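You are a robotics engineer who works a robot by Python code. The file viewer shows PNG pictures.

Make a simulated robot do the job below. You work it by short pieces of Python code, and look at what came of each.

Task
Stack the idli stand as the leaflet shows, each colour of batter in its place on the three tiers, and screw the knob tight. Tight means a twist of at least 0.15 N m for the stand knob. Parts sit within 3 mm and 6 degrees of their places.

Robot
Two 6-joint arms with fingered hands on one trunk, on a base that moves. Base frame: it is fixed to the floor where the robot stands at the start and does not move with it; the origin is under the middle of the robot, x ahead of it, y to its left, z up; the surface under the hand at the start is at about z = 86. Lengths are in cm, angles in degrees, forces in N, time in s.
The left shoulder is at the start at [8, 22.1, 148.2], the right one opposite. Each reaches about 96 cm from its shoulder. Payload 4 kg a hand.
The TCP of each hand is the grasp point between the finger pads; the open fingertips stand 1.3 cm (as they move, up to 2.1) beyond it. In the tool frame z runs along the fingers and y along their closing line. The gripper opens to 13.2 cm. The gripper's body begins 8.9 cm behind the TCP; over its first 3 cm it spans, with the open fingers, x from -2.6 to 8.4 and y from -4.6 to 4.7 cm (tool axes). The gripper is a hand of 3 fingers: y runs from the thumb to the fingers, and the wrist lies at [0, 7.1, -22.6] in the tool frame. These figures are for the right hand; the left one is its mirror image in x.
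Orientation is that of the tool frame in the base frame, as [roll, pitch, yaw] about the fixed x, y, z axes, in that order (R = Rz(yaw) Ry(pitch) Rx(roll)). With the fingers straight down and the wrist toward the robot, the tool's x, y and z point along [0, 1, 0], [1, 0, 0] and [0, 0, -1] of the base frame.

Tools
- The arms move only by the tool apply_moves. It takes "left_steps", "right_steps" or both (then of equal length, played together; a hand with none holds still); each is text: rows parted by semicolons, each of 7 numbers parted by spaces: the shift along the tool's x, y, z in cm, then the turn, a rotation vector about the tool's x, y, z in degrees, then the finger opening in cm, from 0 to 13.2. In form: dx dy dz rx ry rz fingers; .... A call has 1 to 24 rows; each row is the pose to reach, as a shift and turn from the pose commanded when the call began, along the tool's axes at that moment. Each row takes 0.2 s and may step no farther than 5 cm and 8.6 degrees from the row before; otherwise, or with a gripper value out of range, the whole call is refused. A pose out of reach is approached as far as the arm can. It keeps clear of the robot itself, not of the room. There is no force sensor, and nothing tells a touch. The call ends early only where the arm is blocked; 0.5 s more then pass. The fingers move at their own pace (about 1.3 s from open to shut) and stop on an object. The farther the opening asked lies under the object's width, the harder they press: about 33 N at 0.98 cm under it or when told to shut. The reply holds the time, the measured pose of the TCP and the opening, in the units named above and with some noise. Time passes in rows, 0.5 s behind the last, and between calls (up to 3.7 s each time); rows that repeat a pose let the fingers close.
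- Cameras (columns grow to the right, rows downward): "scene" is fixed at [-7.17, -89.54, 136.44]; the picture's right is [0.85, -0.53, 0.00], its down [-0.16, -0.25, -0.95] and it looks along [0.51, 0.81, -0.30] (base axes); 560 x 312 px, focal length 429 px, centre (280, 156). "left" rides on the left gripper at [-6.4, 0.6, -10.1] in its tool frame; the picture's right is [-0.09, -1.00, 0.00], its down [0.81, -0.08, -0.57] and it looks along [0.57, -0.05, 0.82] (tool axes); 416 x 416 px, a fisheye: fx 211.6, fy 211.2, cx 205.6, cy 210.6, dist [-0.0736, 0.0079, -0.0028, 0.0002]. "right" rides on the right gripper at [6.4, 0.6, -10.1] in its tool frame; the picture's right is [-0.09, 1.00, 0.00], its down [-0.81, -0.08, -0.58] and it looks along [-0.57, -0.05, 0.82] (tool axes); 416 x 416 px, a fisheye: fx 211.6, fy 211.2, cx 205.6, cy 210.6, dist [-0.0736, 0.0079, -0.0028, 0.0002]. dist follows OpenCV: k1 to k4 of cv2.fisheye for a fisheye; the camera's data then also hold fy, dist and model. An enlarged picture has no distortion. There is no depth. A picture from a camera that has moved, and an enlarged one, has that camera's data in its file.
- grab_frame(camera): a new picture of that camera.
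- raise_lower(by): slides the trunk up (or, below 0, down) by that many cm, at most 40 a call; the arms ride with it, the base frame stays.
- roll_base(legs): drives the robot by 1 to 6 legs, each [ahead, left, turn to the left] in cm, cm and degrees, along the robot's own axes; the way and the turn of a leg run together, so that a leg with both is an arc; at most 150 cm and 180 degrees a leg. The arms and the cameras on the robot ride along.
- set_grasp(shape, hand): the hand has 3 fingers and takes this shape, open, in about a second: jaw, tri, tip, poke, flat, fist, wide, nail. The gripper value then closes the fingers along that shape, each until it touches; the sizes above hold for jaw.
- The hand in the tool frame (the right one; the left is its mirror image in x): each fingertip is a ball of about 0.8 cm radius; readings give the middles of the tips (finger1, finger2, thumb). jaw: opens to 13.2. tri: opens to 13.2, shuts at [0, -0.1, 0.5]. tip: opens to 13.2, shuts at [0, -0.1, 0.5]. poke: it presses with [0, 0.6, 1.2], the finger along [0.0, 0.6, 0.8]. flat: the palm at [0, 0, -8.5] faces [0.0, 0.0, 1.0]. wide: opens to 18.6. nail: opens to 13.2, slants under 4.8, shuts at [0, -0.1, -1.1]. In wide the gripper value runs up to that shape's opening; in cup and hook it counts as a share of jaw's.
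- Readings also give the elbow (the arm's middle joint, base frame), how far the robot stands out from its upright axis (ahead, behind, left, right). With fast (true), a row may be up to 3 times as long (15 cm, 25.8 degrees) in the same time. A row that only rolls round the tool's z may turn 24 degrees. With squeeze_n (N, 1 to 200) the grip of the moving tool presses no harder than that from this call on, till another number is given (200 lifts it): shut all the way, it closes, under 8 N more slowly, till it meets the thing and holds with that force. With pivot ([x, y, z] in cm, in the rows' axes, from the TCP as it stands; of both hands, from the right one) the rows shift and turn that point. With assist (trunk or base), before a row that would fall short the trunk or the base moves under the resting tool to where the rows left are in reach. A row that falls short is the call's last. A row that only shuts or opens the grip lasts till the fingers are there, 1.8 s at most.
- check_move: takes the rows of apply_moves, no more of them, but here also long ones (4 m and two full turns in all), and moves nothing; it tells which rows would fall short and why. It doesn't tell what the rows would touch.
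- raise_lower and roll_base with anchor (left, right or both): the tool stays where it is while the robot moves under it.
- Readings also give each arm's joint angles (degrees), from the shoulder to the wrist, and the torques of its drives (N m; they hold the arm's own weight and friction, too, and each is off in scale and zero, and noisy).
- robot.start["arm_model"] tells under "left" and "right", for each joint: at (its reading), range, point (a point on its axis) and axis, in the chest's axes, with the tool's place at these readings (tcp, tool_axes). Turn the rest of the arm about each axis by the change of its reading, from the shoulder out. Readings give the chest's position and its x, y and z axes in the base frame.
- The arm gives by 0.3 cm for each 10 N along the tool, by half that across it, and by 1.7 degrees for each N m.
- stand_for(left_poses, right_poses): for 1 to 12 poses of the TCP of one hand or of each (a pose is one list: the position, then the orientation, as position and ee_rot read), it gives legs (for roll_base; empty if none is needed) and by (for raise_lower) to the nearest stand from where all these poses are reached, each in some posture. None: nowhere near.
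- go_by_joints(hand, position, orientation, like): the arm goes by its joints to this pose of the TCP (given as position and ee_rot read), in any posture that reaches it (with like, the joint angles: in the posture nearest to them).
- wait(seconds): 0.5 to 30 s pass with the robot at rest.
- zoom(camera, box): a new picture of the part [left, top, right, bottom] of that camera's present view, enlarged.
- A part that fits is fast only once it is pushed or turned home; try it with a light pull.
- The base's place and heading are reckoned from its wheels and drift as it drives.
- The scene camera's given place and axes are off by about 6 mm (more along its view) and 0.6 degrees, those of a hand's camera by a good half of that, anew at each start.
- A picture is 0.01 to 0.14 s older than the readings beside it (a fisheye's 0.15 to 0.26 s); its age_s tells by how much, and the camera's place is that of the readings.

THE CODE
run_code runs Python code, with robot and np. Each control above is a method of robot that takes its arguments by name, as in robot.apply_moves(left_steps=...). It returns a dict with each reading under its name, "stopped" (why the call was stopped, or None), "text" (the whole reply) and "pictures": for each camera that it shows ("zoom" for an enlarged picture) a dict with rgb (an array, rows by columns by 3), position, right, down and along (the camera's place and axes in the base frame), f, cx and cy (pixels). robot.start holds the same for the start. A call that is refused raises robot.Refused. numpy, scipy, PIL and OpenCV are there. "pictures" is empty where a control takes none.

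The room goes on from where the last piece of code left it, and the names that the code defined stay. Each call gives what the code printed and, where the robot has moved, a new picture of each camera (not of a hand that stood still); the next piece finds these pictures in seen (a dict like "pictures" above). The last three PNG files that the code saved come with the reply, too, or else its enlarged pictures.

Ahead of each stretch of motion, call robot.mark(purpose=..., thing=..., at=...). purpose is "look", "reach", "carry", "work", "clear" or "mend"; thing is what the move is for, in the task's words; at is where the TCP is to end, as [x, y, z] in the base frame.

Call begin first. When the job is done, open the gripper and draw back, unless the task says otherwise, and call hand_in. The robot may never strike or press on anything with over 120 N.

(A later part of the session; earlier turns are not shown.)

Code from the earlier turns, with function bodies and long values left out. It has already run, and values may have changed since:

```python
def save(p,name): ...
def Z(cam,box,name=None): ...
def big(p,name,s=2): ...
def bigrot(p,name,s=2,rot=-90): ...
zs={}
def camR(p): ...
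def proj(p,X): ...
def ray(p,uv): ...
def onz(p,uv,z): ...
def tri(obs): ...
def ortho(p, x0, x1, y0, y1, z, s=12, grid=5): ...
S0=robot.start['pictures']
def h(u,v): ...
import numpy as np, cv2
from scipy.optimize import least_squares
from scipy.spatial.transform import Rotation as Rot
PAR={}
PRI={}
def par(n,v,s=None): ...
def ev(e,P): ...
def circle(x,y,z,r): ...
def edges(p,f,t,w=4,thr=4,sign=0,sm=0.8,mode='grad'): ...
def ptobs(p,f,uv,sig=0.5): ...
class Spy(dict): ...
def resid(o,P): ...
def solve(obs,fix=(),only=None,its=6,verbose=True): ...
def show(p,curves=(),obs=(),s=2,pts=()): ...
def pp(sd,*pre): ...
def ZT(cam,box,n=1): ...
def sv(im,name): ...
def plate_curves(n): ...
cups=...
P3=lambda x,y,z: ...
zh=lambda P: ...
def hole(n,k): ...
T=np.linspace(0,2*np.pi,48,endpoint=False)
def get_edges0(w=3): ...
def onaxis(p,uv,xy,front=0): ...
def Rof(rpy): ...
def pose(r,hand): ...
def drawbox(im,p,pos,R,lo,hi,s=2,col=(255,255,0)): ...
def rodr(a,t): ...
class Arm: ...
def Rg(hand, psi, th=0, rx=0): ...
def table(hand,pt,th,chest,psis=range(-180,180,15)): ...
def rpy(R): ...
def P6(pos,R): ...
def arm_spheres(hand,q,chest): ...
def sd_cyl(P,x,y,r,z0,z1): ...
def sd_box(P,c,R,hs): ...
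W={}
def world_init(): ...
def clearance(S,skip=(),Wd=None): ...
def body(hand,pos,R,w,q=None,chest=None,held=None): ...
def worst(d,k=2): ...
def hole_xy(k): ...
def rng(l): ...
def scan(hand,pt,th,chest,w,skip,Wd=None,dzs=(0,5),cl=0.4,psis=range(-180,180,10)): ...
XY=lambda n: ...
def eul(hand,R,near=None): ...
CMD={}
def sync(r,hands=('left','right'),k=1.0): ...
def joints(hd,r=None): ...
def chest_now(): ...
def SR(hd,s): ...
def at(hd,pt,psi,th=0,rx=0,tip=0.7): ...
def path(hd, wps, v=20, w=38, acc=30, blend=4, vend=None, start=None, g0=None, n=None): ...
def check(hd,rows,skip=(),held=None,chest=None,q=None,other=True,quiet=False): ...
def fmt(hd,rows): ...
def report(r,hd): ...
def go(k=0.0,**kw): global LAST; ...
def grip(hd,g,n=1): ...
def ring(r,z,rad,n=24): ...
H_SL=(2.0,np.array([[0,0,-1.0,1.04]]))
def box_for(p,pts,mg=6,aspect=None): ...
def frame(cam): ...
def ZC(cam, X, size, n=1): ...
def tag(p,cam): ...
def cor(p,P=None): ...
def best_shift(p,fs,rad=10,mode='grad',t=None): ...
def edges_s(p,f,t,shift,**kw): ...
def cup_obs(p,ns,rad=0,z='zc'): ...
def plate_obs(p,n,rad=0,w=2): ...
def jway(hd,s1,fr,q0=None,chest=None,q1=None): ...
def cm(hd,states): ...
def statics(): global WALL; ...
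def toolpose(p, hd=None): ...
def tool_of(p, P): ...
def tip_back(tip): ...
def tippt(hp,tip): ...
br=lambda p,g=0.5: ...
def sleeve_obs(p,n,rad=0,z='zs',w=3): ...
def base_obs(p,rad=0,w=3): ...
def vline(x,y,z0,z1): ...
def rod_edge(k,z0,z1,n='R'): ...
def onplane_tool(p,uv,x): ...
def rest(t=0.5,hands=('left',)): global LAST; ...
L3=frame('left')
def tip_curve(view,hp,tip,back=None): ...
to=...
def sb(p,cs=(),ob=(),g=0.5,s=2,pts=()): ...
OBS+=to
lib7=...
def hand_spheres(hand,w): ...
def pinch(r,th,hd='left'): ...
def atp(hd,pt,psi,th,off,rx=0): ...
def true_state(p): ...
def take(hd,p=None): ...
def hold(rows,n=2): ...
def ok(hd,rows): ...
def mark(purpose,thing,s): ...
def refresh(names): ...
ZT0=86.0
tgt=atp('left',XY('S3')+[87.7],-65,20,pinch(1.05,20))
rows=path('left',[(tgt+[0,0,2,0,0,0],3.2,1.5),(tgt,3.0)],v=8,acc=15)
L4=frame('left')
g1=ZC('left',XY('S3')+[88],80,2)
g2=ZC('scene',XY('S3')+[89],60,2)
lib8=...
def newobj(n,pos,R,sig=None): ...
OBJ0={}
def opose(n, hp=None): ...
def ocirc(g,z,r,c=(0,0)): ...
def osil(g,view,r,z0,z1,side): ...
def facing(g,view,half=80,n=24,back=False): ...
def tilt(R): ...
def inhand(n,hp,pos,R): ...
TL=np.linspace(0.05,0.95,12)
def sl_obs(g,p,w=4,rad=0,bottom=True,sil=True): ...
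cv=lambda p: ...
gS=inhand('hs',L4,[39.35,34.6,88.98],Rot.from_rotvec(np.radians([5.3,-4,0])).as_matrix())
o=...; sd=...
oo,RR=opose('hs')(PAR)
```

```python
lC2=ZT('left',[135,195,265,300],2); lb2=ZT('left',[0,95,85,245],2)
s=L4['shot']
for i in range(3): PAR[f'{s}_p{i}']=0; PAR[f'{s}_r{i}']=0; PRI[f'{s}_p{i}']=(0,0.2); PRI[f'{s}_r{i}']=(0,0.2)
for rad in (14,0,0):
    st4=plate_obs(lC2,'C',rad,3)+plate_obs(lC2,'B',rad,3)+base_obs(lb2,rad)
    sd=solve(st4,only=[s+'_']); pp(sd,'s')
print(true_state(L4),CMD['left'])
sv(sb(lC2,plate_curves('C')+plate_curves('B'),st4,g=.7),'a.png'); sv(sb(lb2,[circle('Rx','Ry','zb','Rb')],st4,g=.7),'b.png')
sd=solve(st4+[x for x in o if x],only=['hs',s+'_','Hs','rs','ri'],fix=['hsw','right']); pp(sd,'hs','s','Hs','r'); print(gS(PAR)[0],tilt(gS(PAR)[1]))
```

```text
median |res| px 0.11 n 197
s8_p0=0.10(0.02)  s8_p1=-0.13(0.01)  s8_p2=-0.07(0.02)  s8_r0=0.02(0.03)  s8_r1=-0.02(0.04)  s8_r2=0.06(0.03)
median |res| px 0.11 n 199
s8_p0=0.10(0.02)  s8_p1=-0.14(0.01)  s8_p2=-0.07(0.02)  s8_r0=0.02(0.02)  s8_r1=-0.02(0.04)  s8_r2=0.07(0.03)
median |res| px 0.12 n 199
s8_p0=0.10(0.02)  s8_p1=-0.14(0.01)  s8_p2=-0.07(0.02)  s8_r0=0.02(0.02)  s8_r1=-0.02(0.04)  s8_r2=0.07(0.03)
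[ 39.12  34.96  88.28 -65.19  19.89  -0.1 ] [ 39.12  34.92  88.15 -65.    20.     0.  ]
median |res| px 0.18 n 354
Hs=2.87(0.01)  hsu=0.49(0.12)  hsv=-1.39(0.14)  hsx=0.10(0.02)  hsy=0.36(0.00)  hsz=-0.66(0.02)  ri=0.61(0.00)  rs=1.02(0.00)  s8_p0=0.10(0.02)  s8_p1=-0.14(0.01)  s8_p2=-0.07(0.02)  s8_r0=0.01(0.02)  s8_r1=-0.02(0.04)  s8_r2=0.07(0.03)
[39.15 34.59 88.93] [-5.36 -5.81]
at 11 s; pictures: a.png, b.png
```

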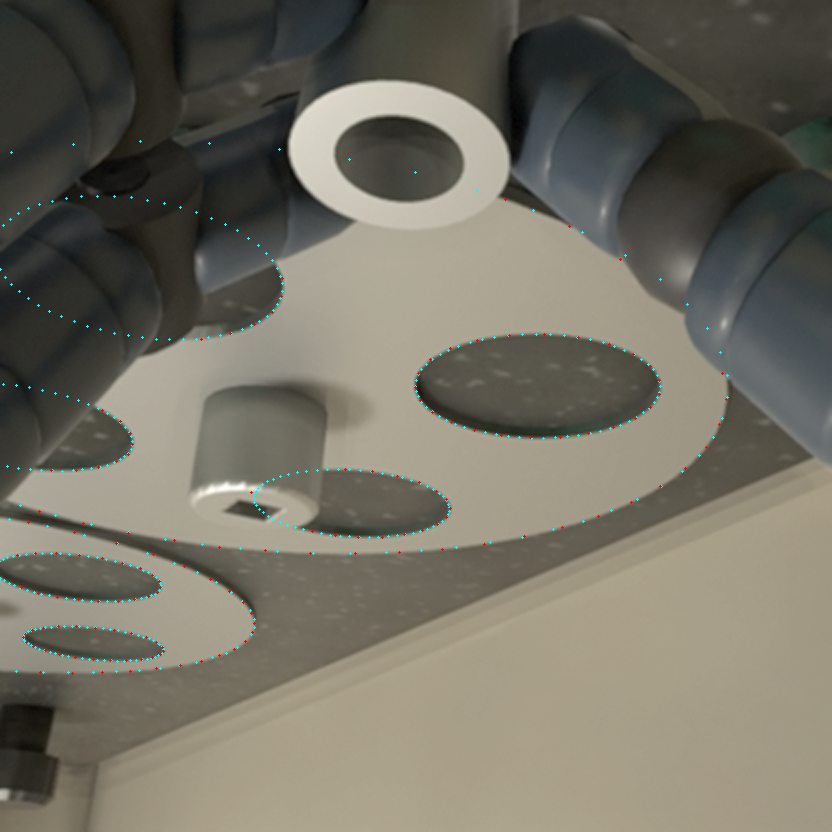

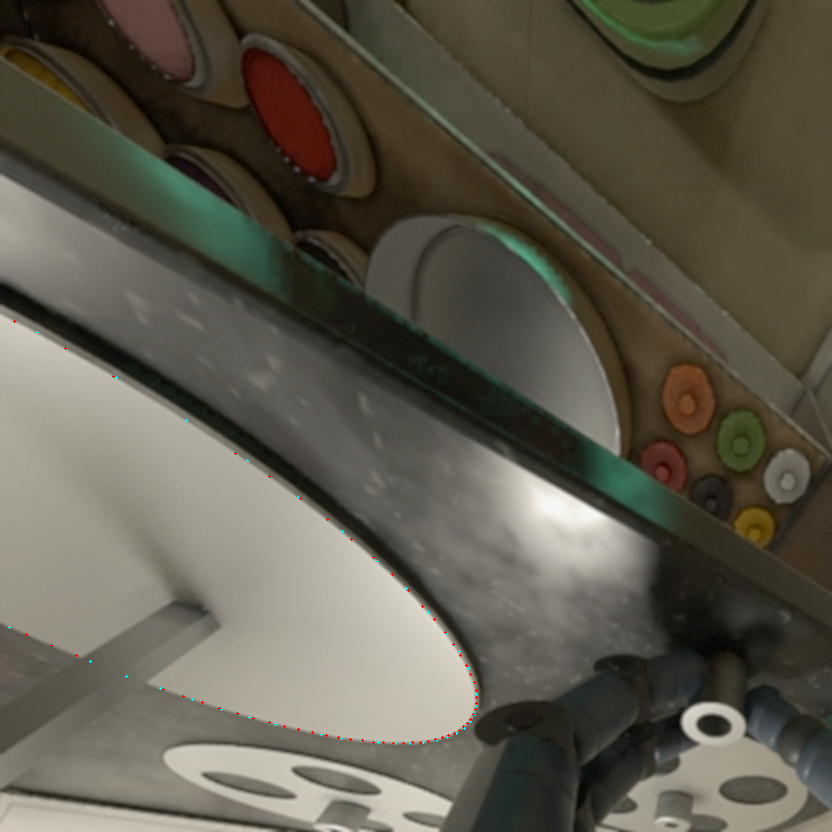

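```python
for i in range(3): PRI[f'{s}_p{i}']=(0,0.07); PRI[f'{s}_r{i}']=(0,0.07)
PRI['Hs']=(2.8,0.1)
ho=[x for x in o if x]
for x in ho:
    if x['p'] is g1: x['sig']=1.0
OBS+=st4
FIXW=['hsw']
sd=solve(OBS+ho,fix=FIXW); pp(sd,'R','z','left','s6','s8','C','r','hs','Hs','S')
def place_state(hd,n,pt,psi=None,yaw=None,local=(0,0,0),dth=0):
    # hand state that brings the held part's point to pt with its axis upright
    o,R=opose(n)(PAR); a=R[:,2]
    x=least_squares(lambda x:(Rg(hd,0,*x)@a)[:2],[0,0]).x
    if yaw is not None:
        e=Rg(hd,0,*x)@R[:,0]; p0=yaw-np.degrees(np.arctan2(e[1],e[0])); psi=p0+90*round((psi-p0)/90)
    Rt=Rg(hd,psi,x[0]+dth,x[1])
    return np.r_[np.array(pt,float)-Rt@(o+R@np.array(local,float)),psi,x[0]+dth,x[1]]
take('left',L4); del W['S3']; refresh(['C','S1','S2'])
tgt=place_state('left','hs',XY('R')+[104.0],-97,local=(0,0,-2.8)); print(tgt)
up=CMD['left']+[0.5,0,8,0,0,0]
rows=path('left',[(up,0,4),(tgt+[-1.5,4,1.2,3,0,0],0,5),(tgt,0)],v=18,acc=25)
check('left',rows,held=H_SL); ok('left',rows)
mark('carry','first spacer sleeve',tgt); r=go(left=rows); rest()
L5=frame('left'); print(true_state(L5)-CMD['left'])
g1=ZC('left',XY('R')+[104],100,2); g2=ZC('scene',XY('R')+[104],60,2); gS=opose('hs',L5)
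rodc=[rod_edge(k,95,101.1) for k in range(4)]+[circle('Rx','Ry',103.1,.3)]
sv(sb(g1,cv(g1)+rodc,g=.7),'a.png'); sv(sb(g2,cv(g2)+rodc,g=.6),'b.png')
```

```text
median |res| px 0.15 n 4954
Ca=44.21(0.10)  Cx=51.39(0.06)  Cy=37.92(0.05)  Hs=2.83(0.02)  Rb=7.92(0.02)  Rp=8.68(0.02)  Rx=45.97(0.06)  Ry=18.63(0.06)  S1x=39.50(0.06)  S1y=45.56(0.06)  S2x=39.82(0.06)  S2y=41.45(0.06)  S3x=39.45(0.05)  S3y=34.84(0.05)  hsu=-0.31(0.19)  hsv=-0.79(0.20)  hsx=0.18(0.02)  hsy=0.35(0.01)  hsz=-0.55(0.04)  left_p0=0.14(0.02)  left_p1=-0.04(0.02)  left_p2=0.15(0.05)  left_r0=-0.15(0.05)  left_r1=0.15(0.08)  left_r2=-0.10(0.07)  rcm=2.56(0.01)  rh=2.21(0.01)  ri=0.62(0.00)  right_p0=0.11(0.19)  right_p1=0.09(0.24)  right_p2=-0.08(0.10)  right_r0=-0.24(0.10)  right_r1=0.06(0.08)  right_r2=0.19(0.10)  rs=1.05(0.00)  rthumb=0.93(0.01)  rtip=0.84(0.01)  s6_p0=-0.02(0.05)  s6_p1=-0.01(0.04)  s6_p2=0.08(0.05)  s6_r0=-0.02(0.05)  s6_r1=-0.01(0.05)  s6_r2=-0.07(0.05)  s8_p0=0.07(0.05)  s8_p1=-0.06(0.04)  s8_p2=-0.07(0.05)  s8_r0=0.05(0.05)  s8_r1=-0.03(0.05)  s8_r2=0.04(0.05)  zb=86.46(0.06)  zc=89.46(0.13)  zp=86.25(0.06)  zs=88.77(0.05)
left true [ 39.17  34.95  88.34 -65.17  19.86  -0.13] true-cmd [ 0.05  0.03  0.18 -0.17 -0.14 -0.13]
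[ 45.97  18.95 106.2  -97.    13.45  -2.72]
left 12 rows; ik err 0.01; joint margin 10.1 (11.0, 'j6') dq/row 5 q [ -17.  -11.  126.  -40. -105.  -90.] [('held-rod', (0.38, 11.0)), ('table', (1.15, 0.0)), ('rod', (2.07, 10.5)), ('C', (2.63, 0.0)), ('held-C', (2.69, 0.0))]
t 13.6 left at [ 45.93  18.83 106.35 -97.    13.3   -2.4 ] off [-0.04 -0.12  0.15 -0.   -0.15  0.32] grip 0.0 tips [[-1.24, 0.33, 0.34], [1.28, 0.31, 0.36], [-0.04, -0.38, 0.2]] q [-17.4, -11.4, 0.0, 126.3, -41.1, -105.1, -89.7] tq [0.26, 5.43, 0.49, 7.78, -0.31, 0.25, 0.03] chest [4.35, -0.02, 155.09] stopped None
t 14.2 left at [ 45.94  18.83 106.35 -97.    13.3   -2.4 ] off [-0.03 -0.12  0.15 -0.   -0.15  0.32] grip 0.0 tips [[-1.24, 0.33, 0.34], [1.28, 0.31, 0.36], [-0.04, -0.38, 0.2]] q [-17.3, -11.4, 0.0, 126.4, -41.1, -105.1, -89.7] tq [-0.17, 4.81, 0.41, 7.96, -0.36, 0.18, 0.08] chest [4.34, -0.02, 155.09] stopped None
[-0.1  -0.09  0.07 -0.08 -0.06  0.24]
at 15 s; pictures: scene, left, a.png, b.png
```

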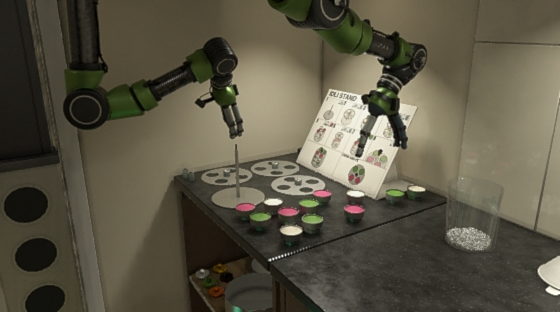

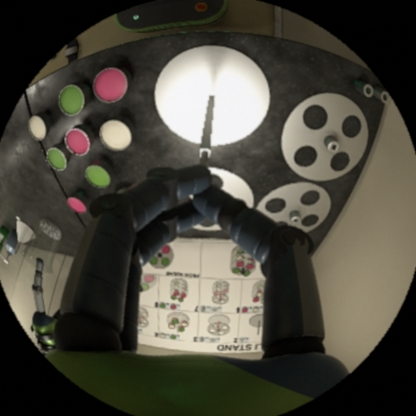

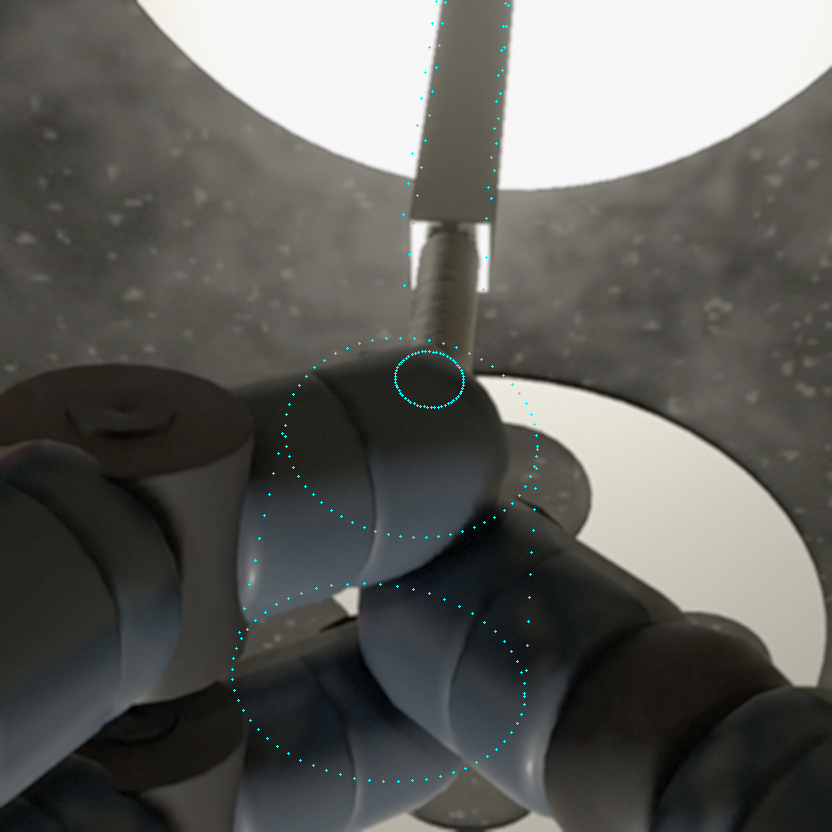

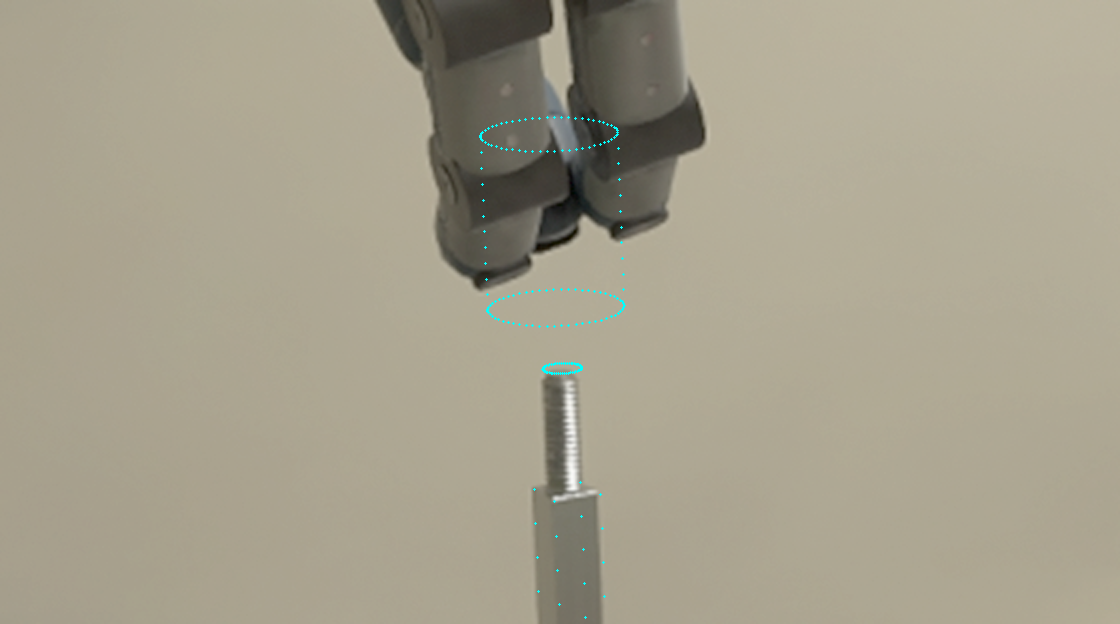

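```python
sv(sb(frame('left'),g=.5,s=3),'a.png')
sv(sb(ZT('scene',[140,140,330,250]),g=.55),'b.png')
sv(sb(ZT('scene',[80,200,290,312]),g=.45),'c.png')
```

```text
at 16 s; pictures: a.png, b.png, c.png
```

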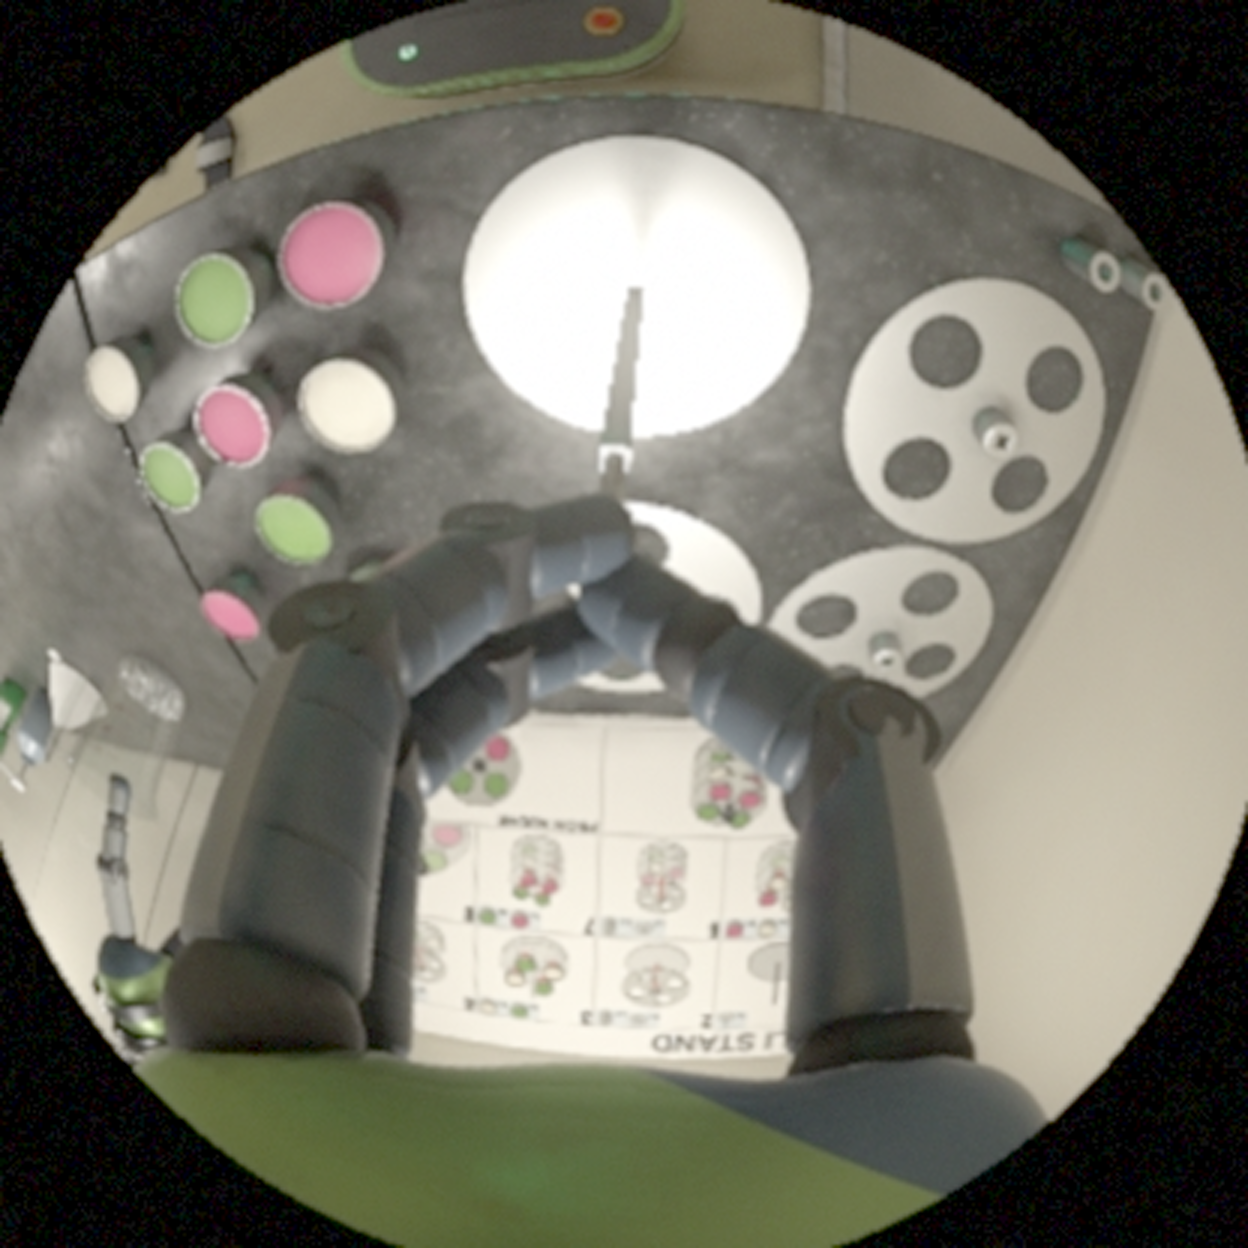

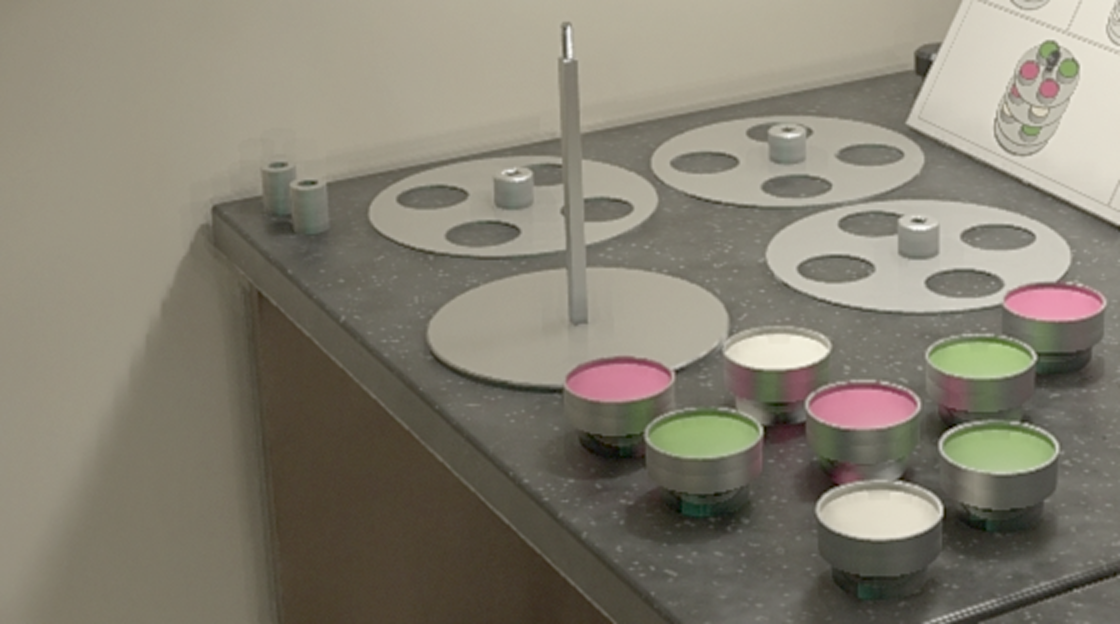

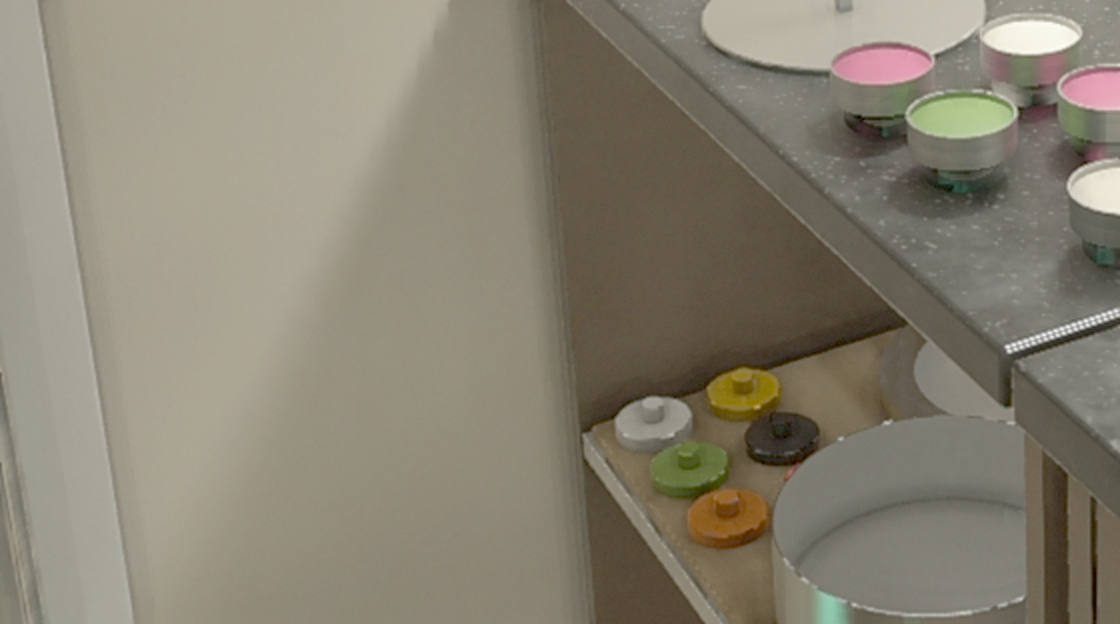

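```python
def rect(p,az,el,fov=60,size=800,g=0.55):
    # pinhole view out of a picture, toward azimuth az and elevation el
    d=np.array([np.cos(np.radians(el))*np.cos(np.radians(az)),np.cos(np.radians(el))*np.sin(np.radians(az)),np.sin(np.radians(el))])
    rt=np.array([np.sin(np.radians(az)),-np.cos(np.radians(az)),0]); dn=np.cross(d,rt); f=size/2/np.tan(np.radians(fov/2))
    u,v=np.meshgrid(np.arange(size)-size/2,np.arange(size)-size/2); q=cor(p)
    uv=proj(q,q['position']+d*f+u[...,None]*rt+v[...,None]*dn).astype(np.float32)
    return cv2.remap(br(p,g)['rgb'],uv[...,0],uv[...,1],cv2.INTER_CUBIC)
sv(sb(ZT('left',[160,0,300,60],3),g=.5),'a.png')
sv(sb(ZT('left',[50,10,150,80],3),g=.5),'b.png')
sv(sb(frame('right'),g=.5,s=3),'c.png')
```

```text
at 16 s; pictures: a.png, b.png, c.png
```

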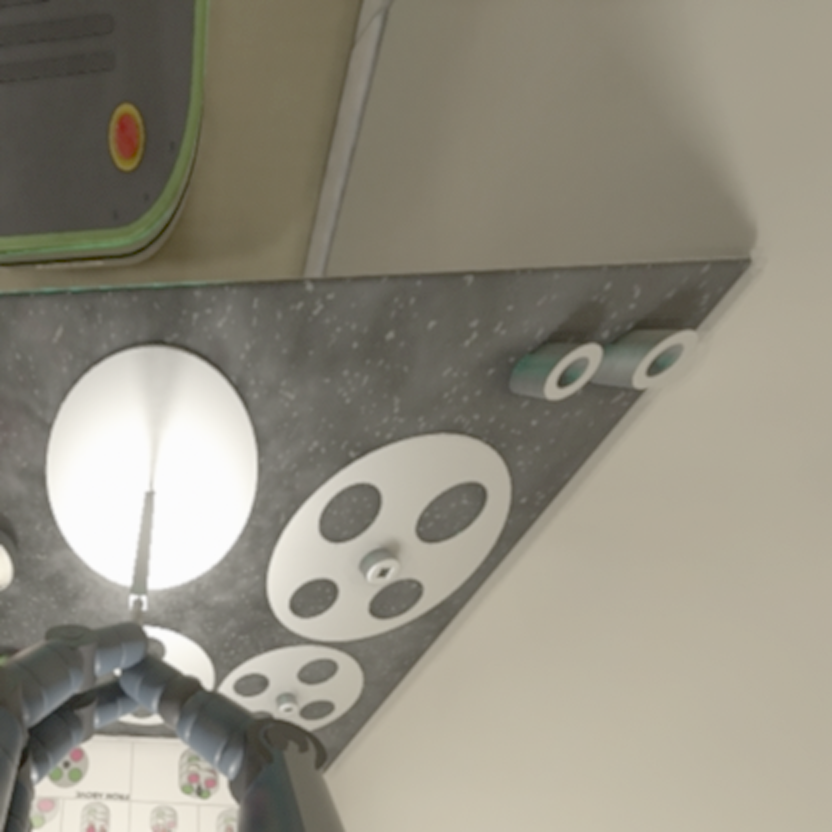

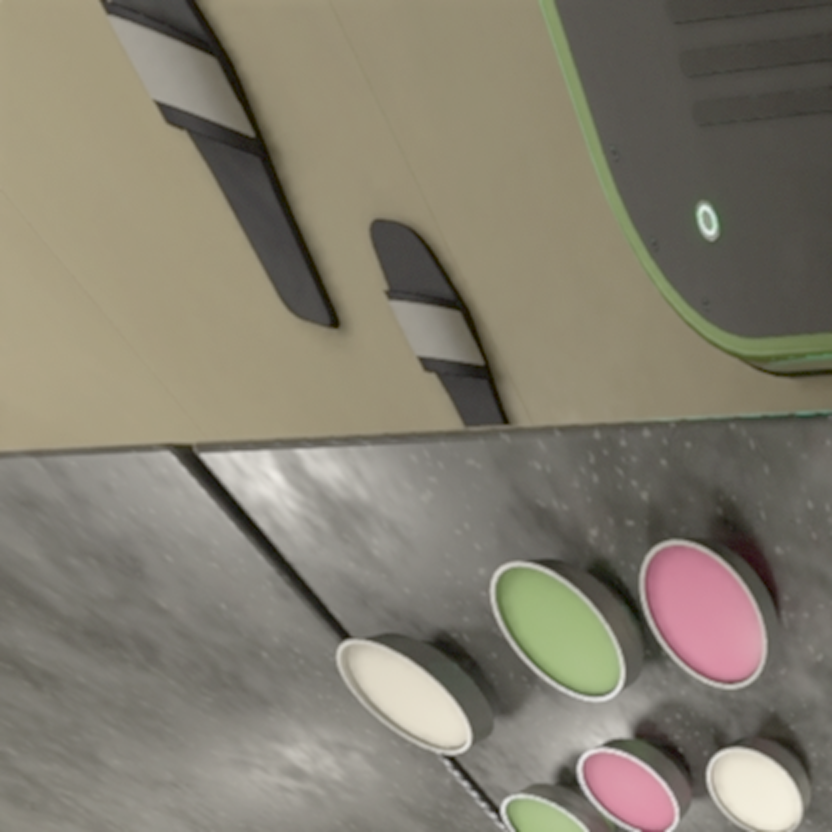

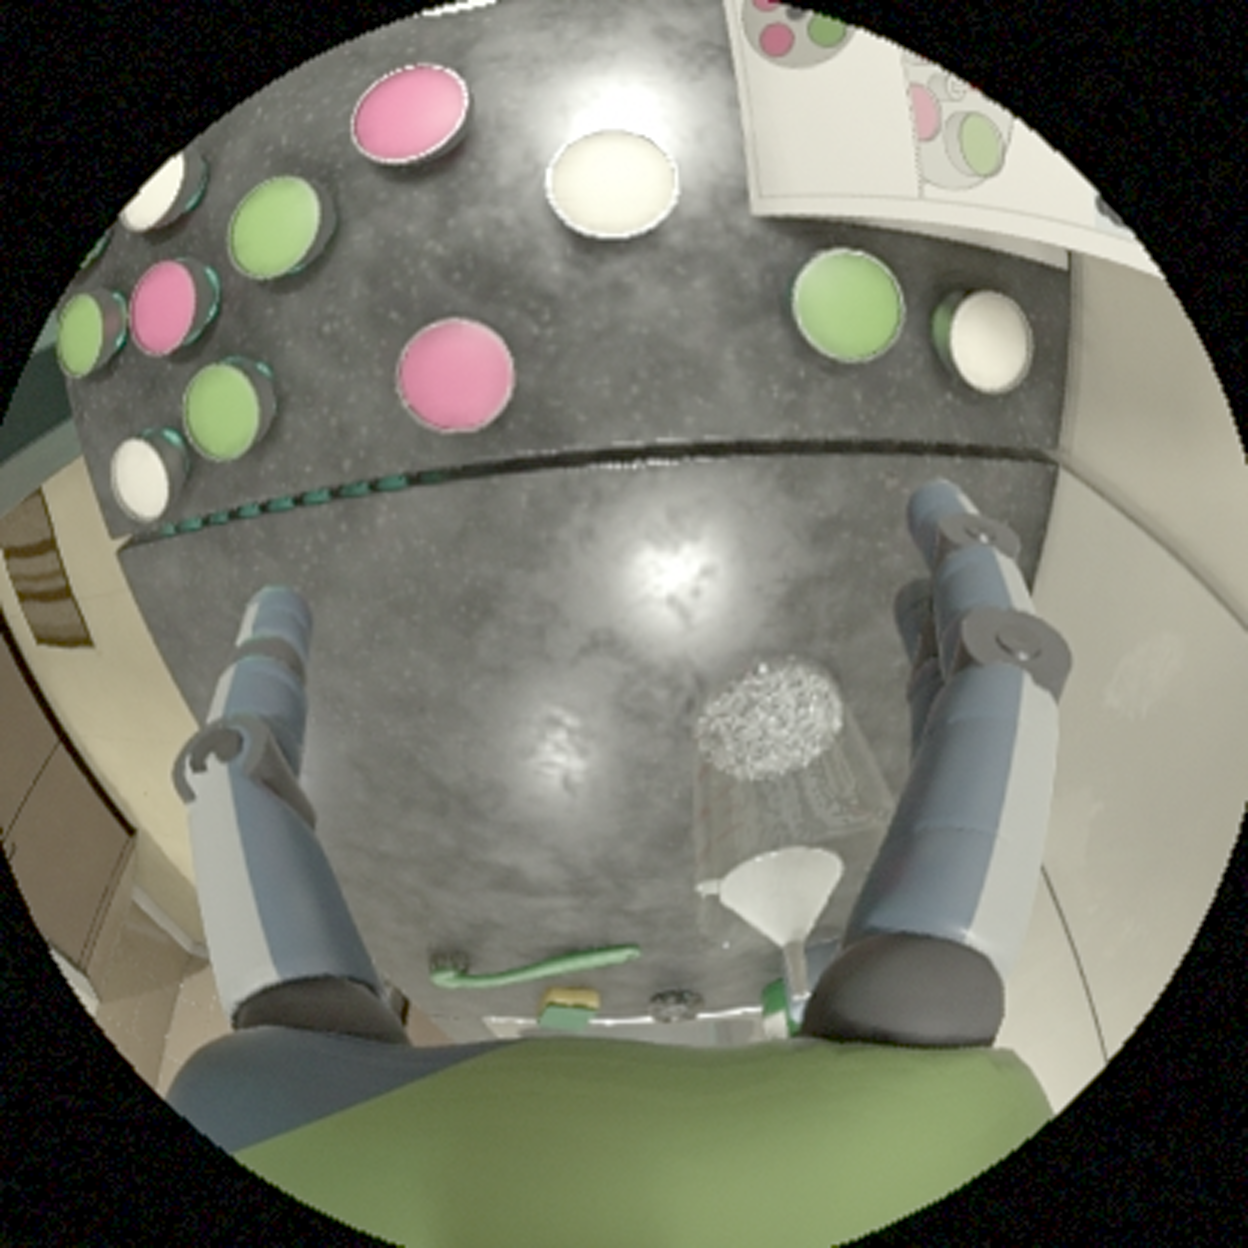

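```python
pa=ZT('left',[120,0,290,40],3); pb=ZT('left',[200,0,260,30],3)
print(pa['f'],pa['cx'],pa['cy'],pb['f'],pb['cx'],pb['cy'])
sv(sb(pa,g=.6),'a.png'); sv(sb(pb,g=.6),'b.png')
sv(sb(ZT('left',[230,40,400,260],2),g=.5),'c.png')
print('base front edge',onz(cor(L5),np.array([[200,26],[135,31],[226,5]]),25),onz(cor(L5),np.array([[200,33]]),0))
```

```text
97.0 207.8 207.8 189.5 9.4 406.3
base front edge [[ 29.42  12.52  25.  ]
 [ 26.87 -14.48  25.  ]
 [ 18.24  23.05  25.  ]] [[31.77 10.26  0.  ]]
at 16 s; pictures: a.png, b.png, c.png
```

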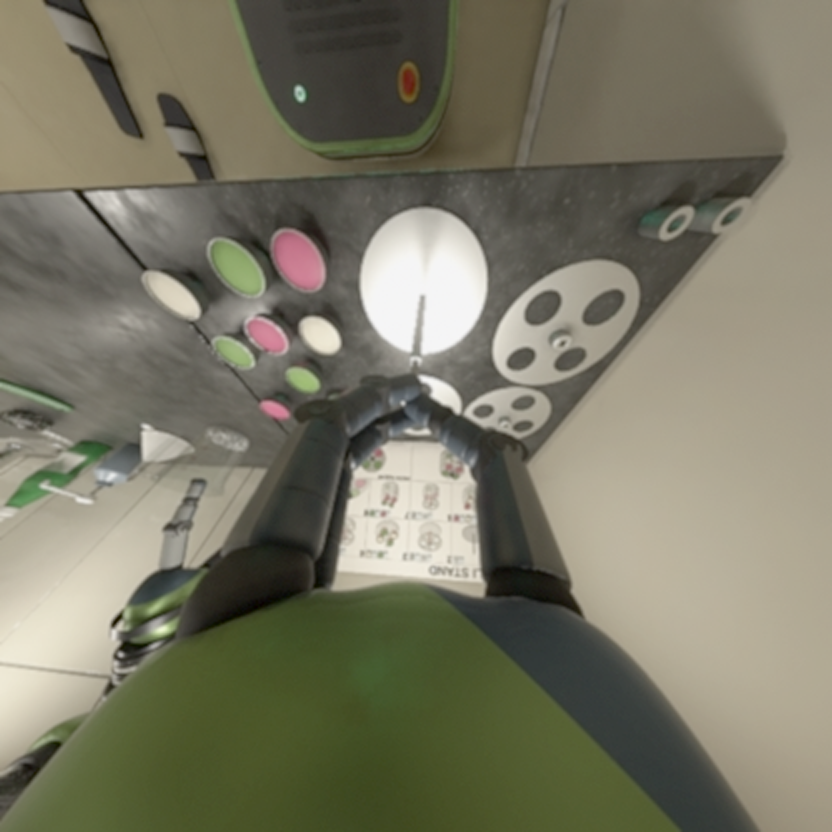

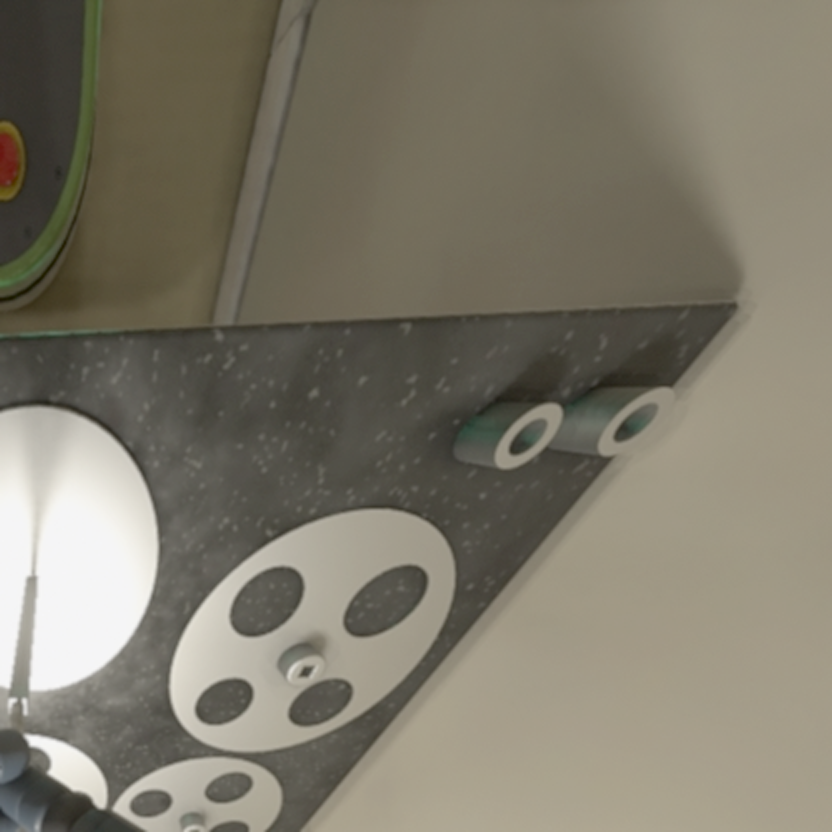

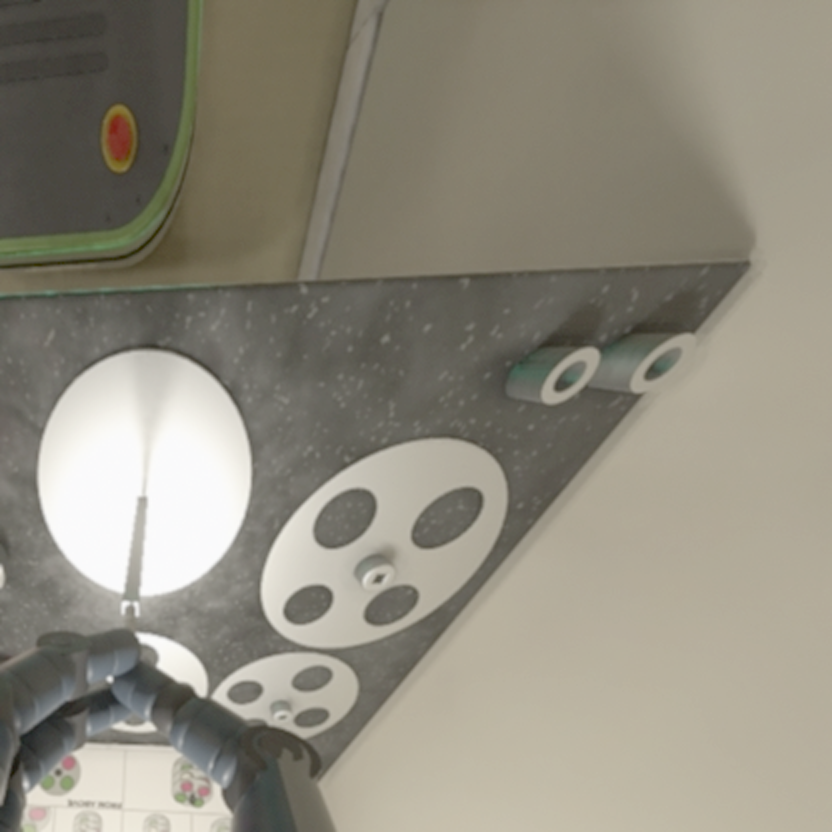

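```python
def dif(a,b):
    A=cv2.GaussianBlur(a.astype(np.float32),(0,0),1.2); B=cv2.GaussianBlur(b.astype(np.float32),(0,0),1.2)
    B*=np.median(A)/np.median(B); return np.clip(np.abs(A-B).max(-1)*12,0,255).astype(np.uint8)
n1=ZT('scene',[170,125,450,280],2)
a=np.vstack([n1['rgb'],np.repeat(dif(zs['all']['rgb'],n1['rgb'])[...,None],3,-1)]); sv(cv2.resize(a,None,fx=2,fy=2),'a.png')
sv(sb(ZT('scene',[180,255,280,312],3),g=.45),'b.png')
a=np.repeat(dif(S0['scene']['rgb'],frame('scene')['rgb'])[...,None],3,-1); sv(cv2.resize(a,None,fx=2,fy=2),'c.png')
```

```text
at 16 s; pictures: a.png, b.png, c.png
```

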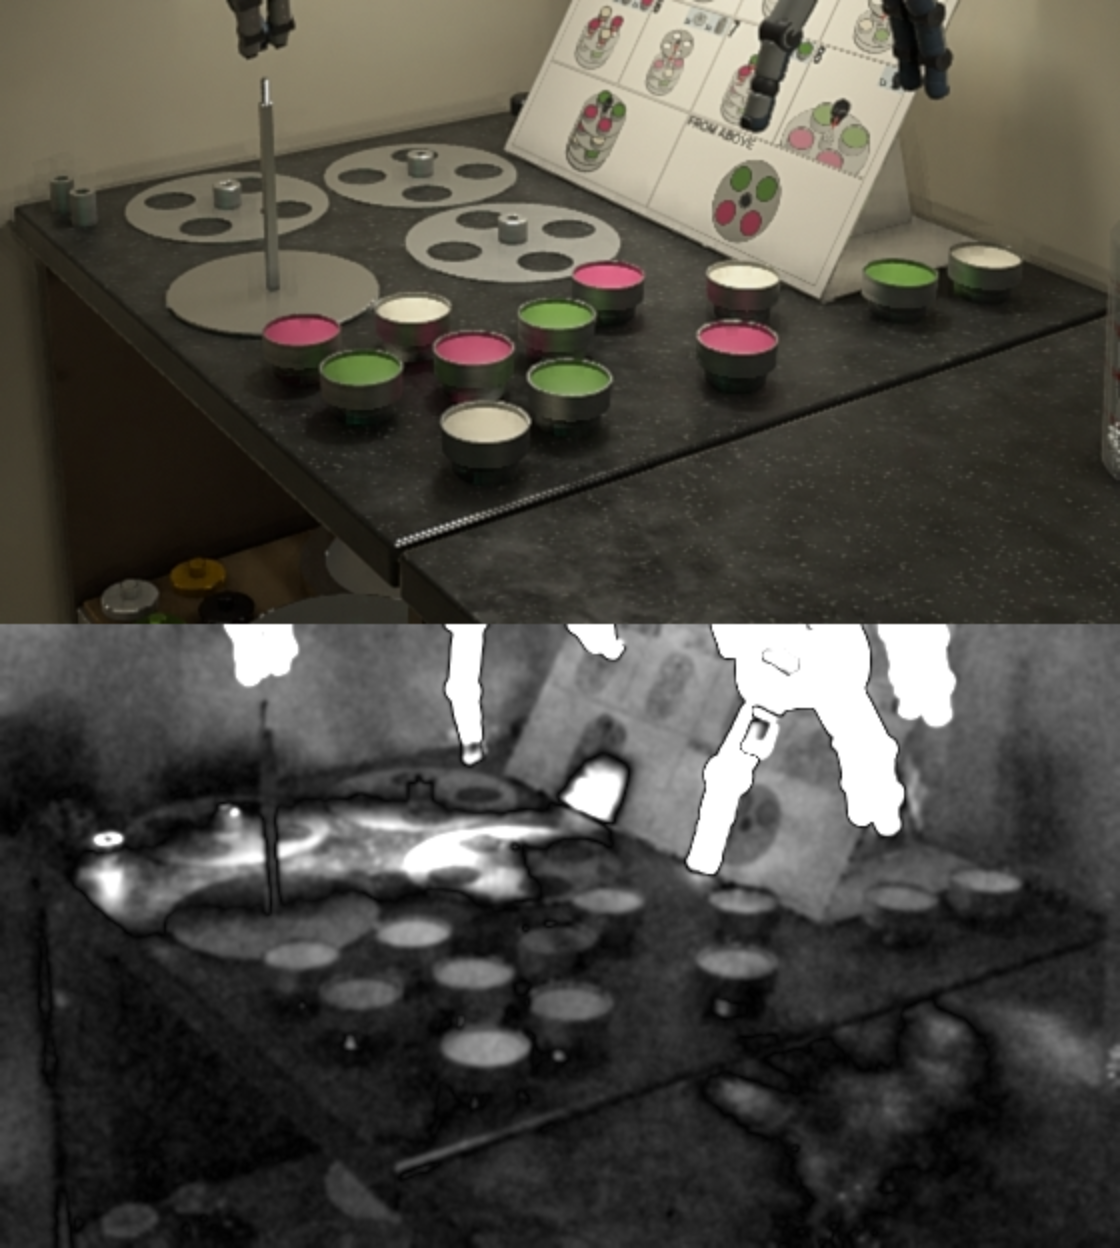

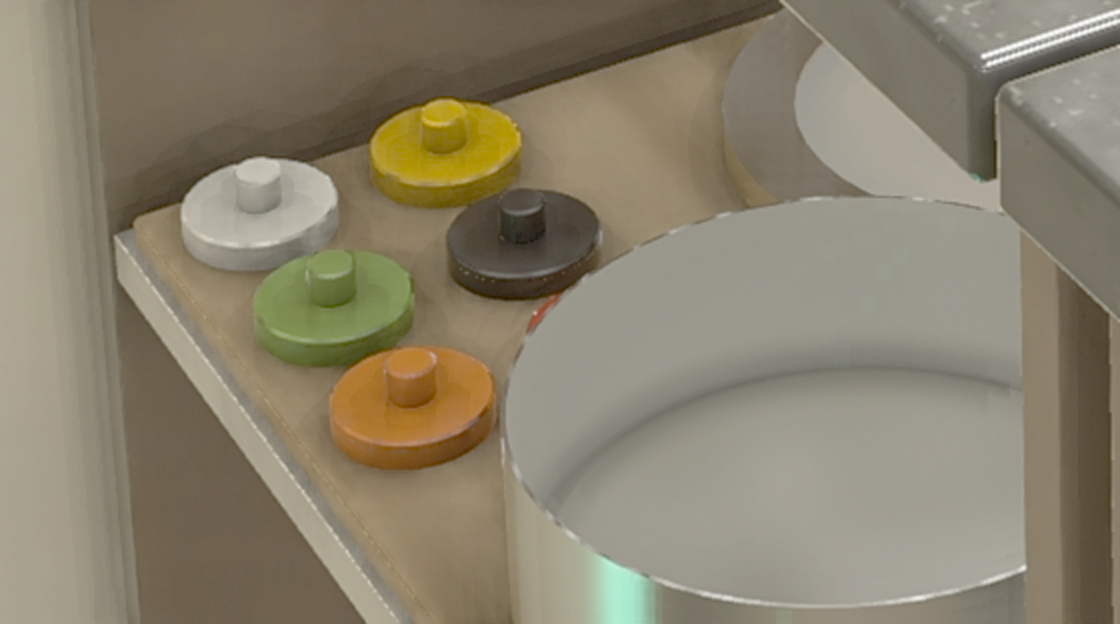

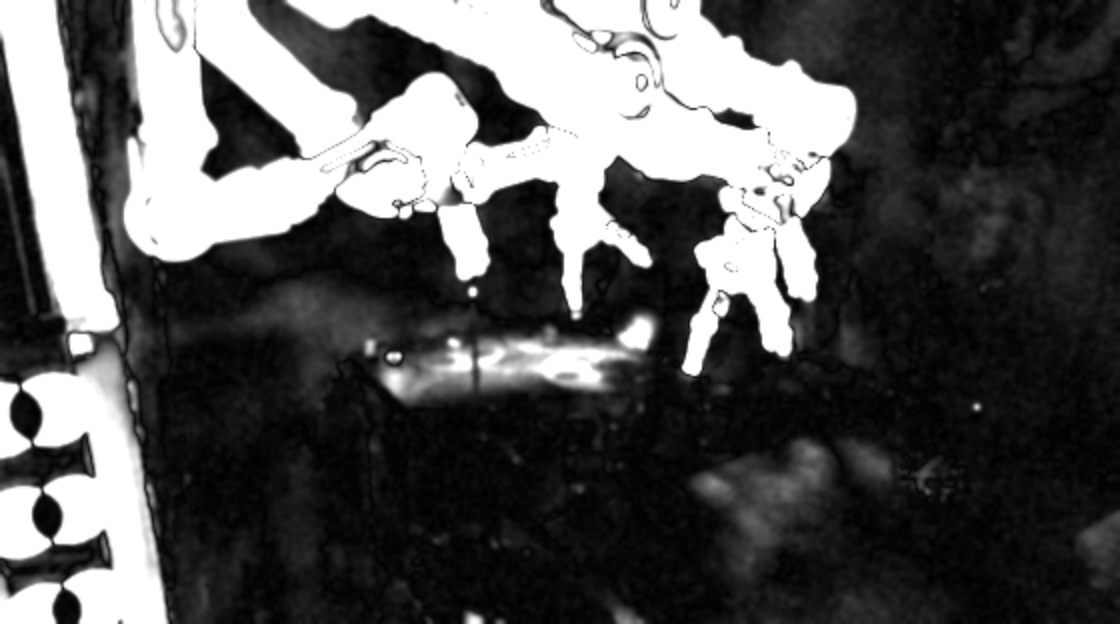

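```python
take('left',L5)
for tgt in (np.r_[30,34,90,-60,-8,0],np.r_[30,34,88,-60,0,0],np.r_[32,34,90,-65,0,0]):
    rows=path('left',[(np.r_[38,29,103,-85,8,0],8,6),(tgt,13.2)],v=18)
    check('left',rows); print(robot.check_move(left_steps=fmt('left',rows))['text'][:200])
```

```text
left true [ 45.86  18.86 106.27 -97.08  13.39  -2.47] true-cmd [-0.1  -0.09  0.07 -0.08 -0.06  0.24]
left 11 rows; ik err 0.01; joint margin 9.8 (0.0, 'j6') dq/row 5 q [  17.  -19.  105.  -38. -102.  -83.] [('rod', (1.55, 1.0)), ('table', (2.59, 10.0)), ('base', (6.52, 9.5)), ('lwall', (7.28, 10.0)), ('S2', (9.42, 7.0))]
every row is in reach
left fingertips at the last pose, as now bent (base frame): [[29.1, 33.1, 89.6], [31.2, 34.3, 89.3], [29.8, 34.3, 89.7]]
left 12 rows; ik err 0.01; joint margin 9.8 (0.0, 'j6') dq/row 5 q [ 15. -23. 105. -39. -94. -74.] [('table', (0.83, 11.0)), ('rod', (1.56, 1.5)), ('base', (5.8, 9.5)), ('lwall', (7.25, 11.0)), ('S2', (8.73, 7.5))]
every row is in reach
left fingertips at the last pose, as now bent (base frame): [[29.2, 33.1, 87.5], [31.3, 34.3, 87.5], [29.9, 34.3, 87.7]]
left 11 rows; ik err 0.01; joint margin 9.8 (0.0, 'j6') dq/row 5 q [ 14. -22. 108. -39. -94. -79.] [('rod', (1.57, 1.0)), ('table', (2.65, 10.0)), ('base', (5.35, 10.0)), ('lwall', (6.91, 10.0)), ('S2', (7.94, 7.5))]
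every row is in reach
left fingertips at the last pose, as now bent (base frame): [[31.1, 33.2, 89.5], [33.3, 34.2, 89.5], [31.9, 34.3, 89.7]]
at 16 s; pictures: scene
```

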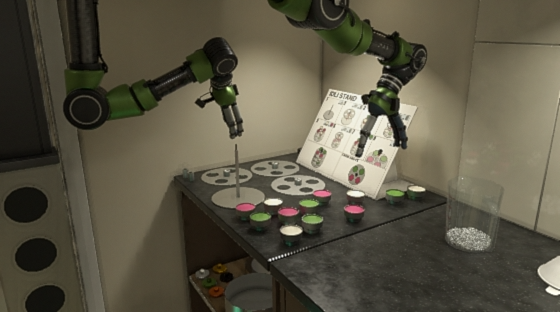

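```python
tgt=np.r_[29,34,90,-60,-12,0]
rows=path('left',[(np.r_[38,29,105,-85,6,0],4,6),(tgt,13.2)],v=18)
check('left',rows); ok('left',rows)
mark('mend','look for the fallen spacer sleeve',tgt); r=go(left=hold(rows))
L6=frame('left')
sv(sb(L6,g=.5,s=3),'a.png')
pa=ZT('left',[0,0,416,416],3); sv(sb(pa,g=.5,s=3),'b.png')
```

```text
left 12 rows; ik err 0.01; joint margin 8.6 (2.5, 'j6') dq/row 5 q [  18.  -18.  104.  -38. -104.  -86.] [('rod', (1.9, 0.0)), ('table', (2.91, 11.0)), ('base', (7.24, 11.0)), ('lwall', (7.3, 11.0)), ('S2', (10.31, 7.5))]
t 19.2 left at [ 29.06  33.79  89.93 -60.3  -12.     0.  ] off [ 0.06 -0.21 -0.07 -0.3   0.    0.  ] grip 13.06 tips [[-1.17, 7.42, 0.48], [1.16, 7.34, 0.46], [-0.09, -7.53, 0.46]] q [18.3, -18.4, 0.0, 104.2, -37.8, -103.2, -85.9] tq [-0.55, 2.3, 0.6, 7.68, -0.4, -0.26, 0.01] chest [4.3, -0.0, 155.09] stopped None
at 19 s; pictures: scene, left, a.png, b.png
```

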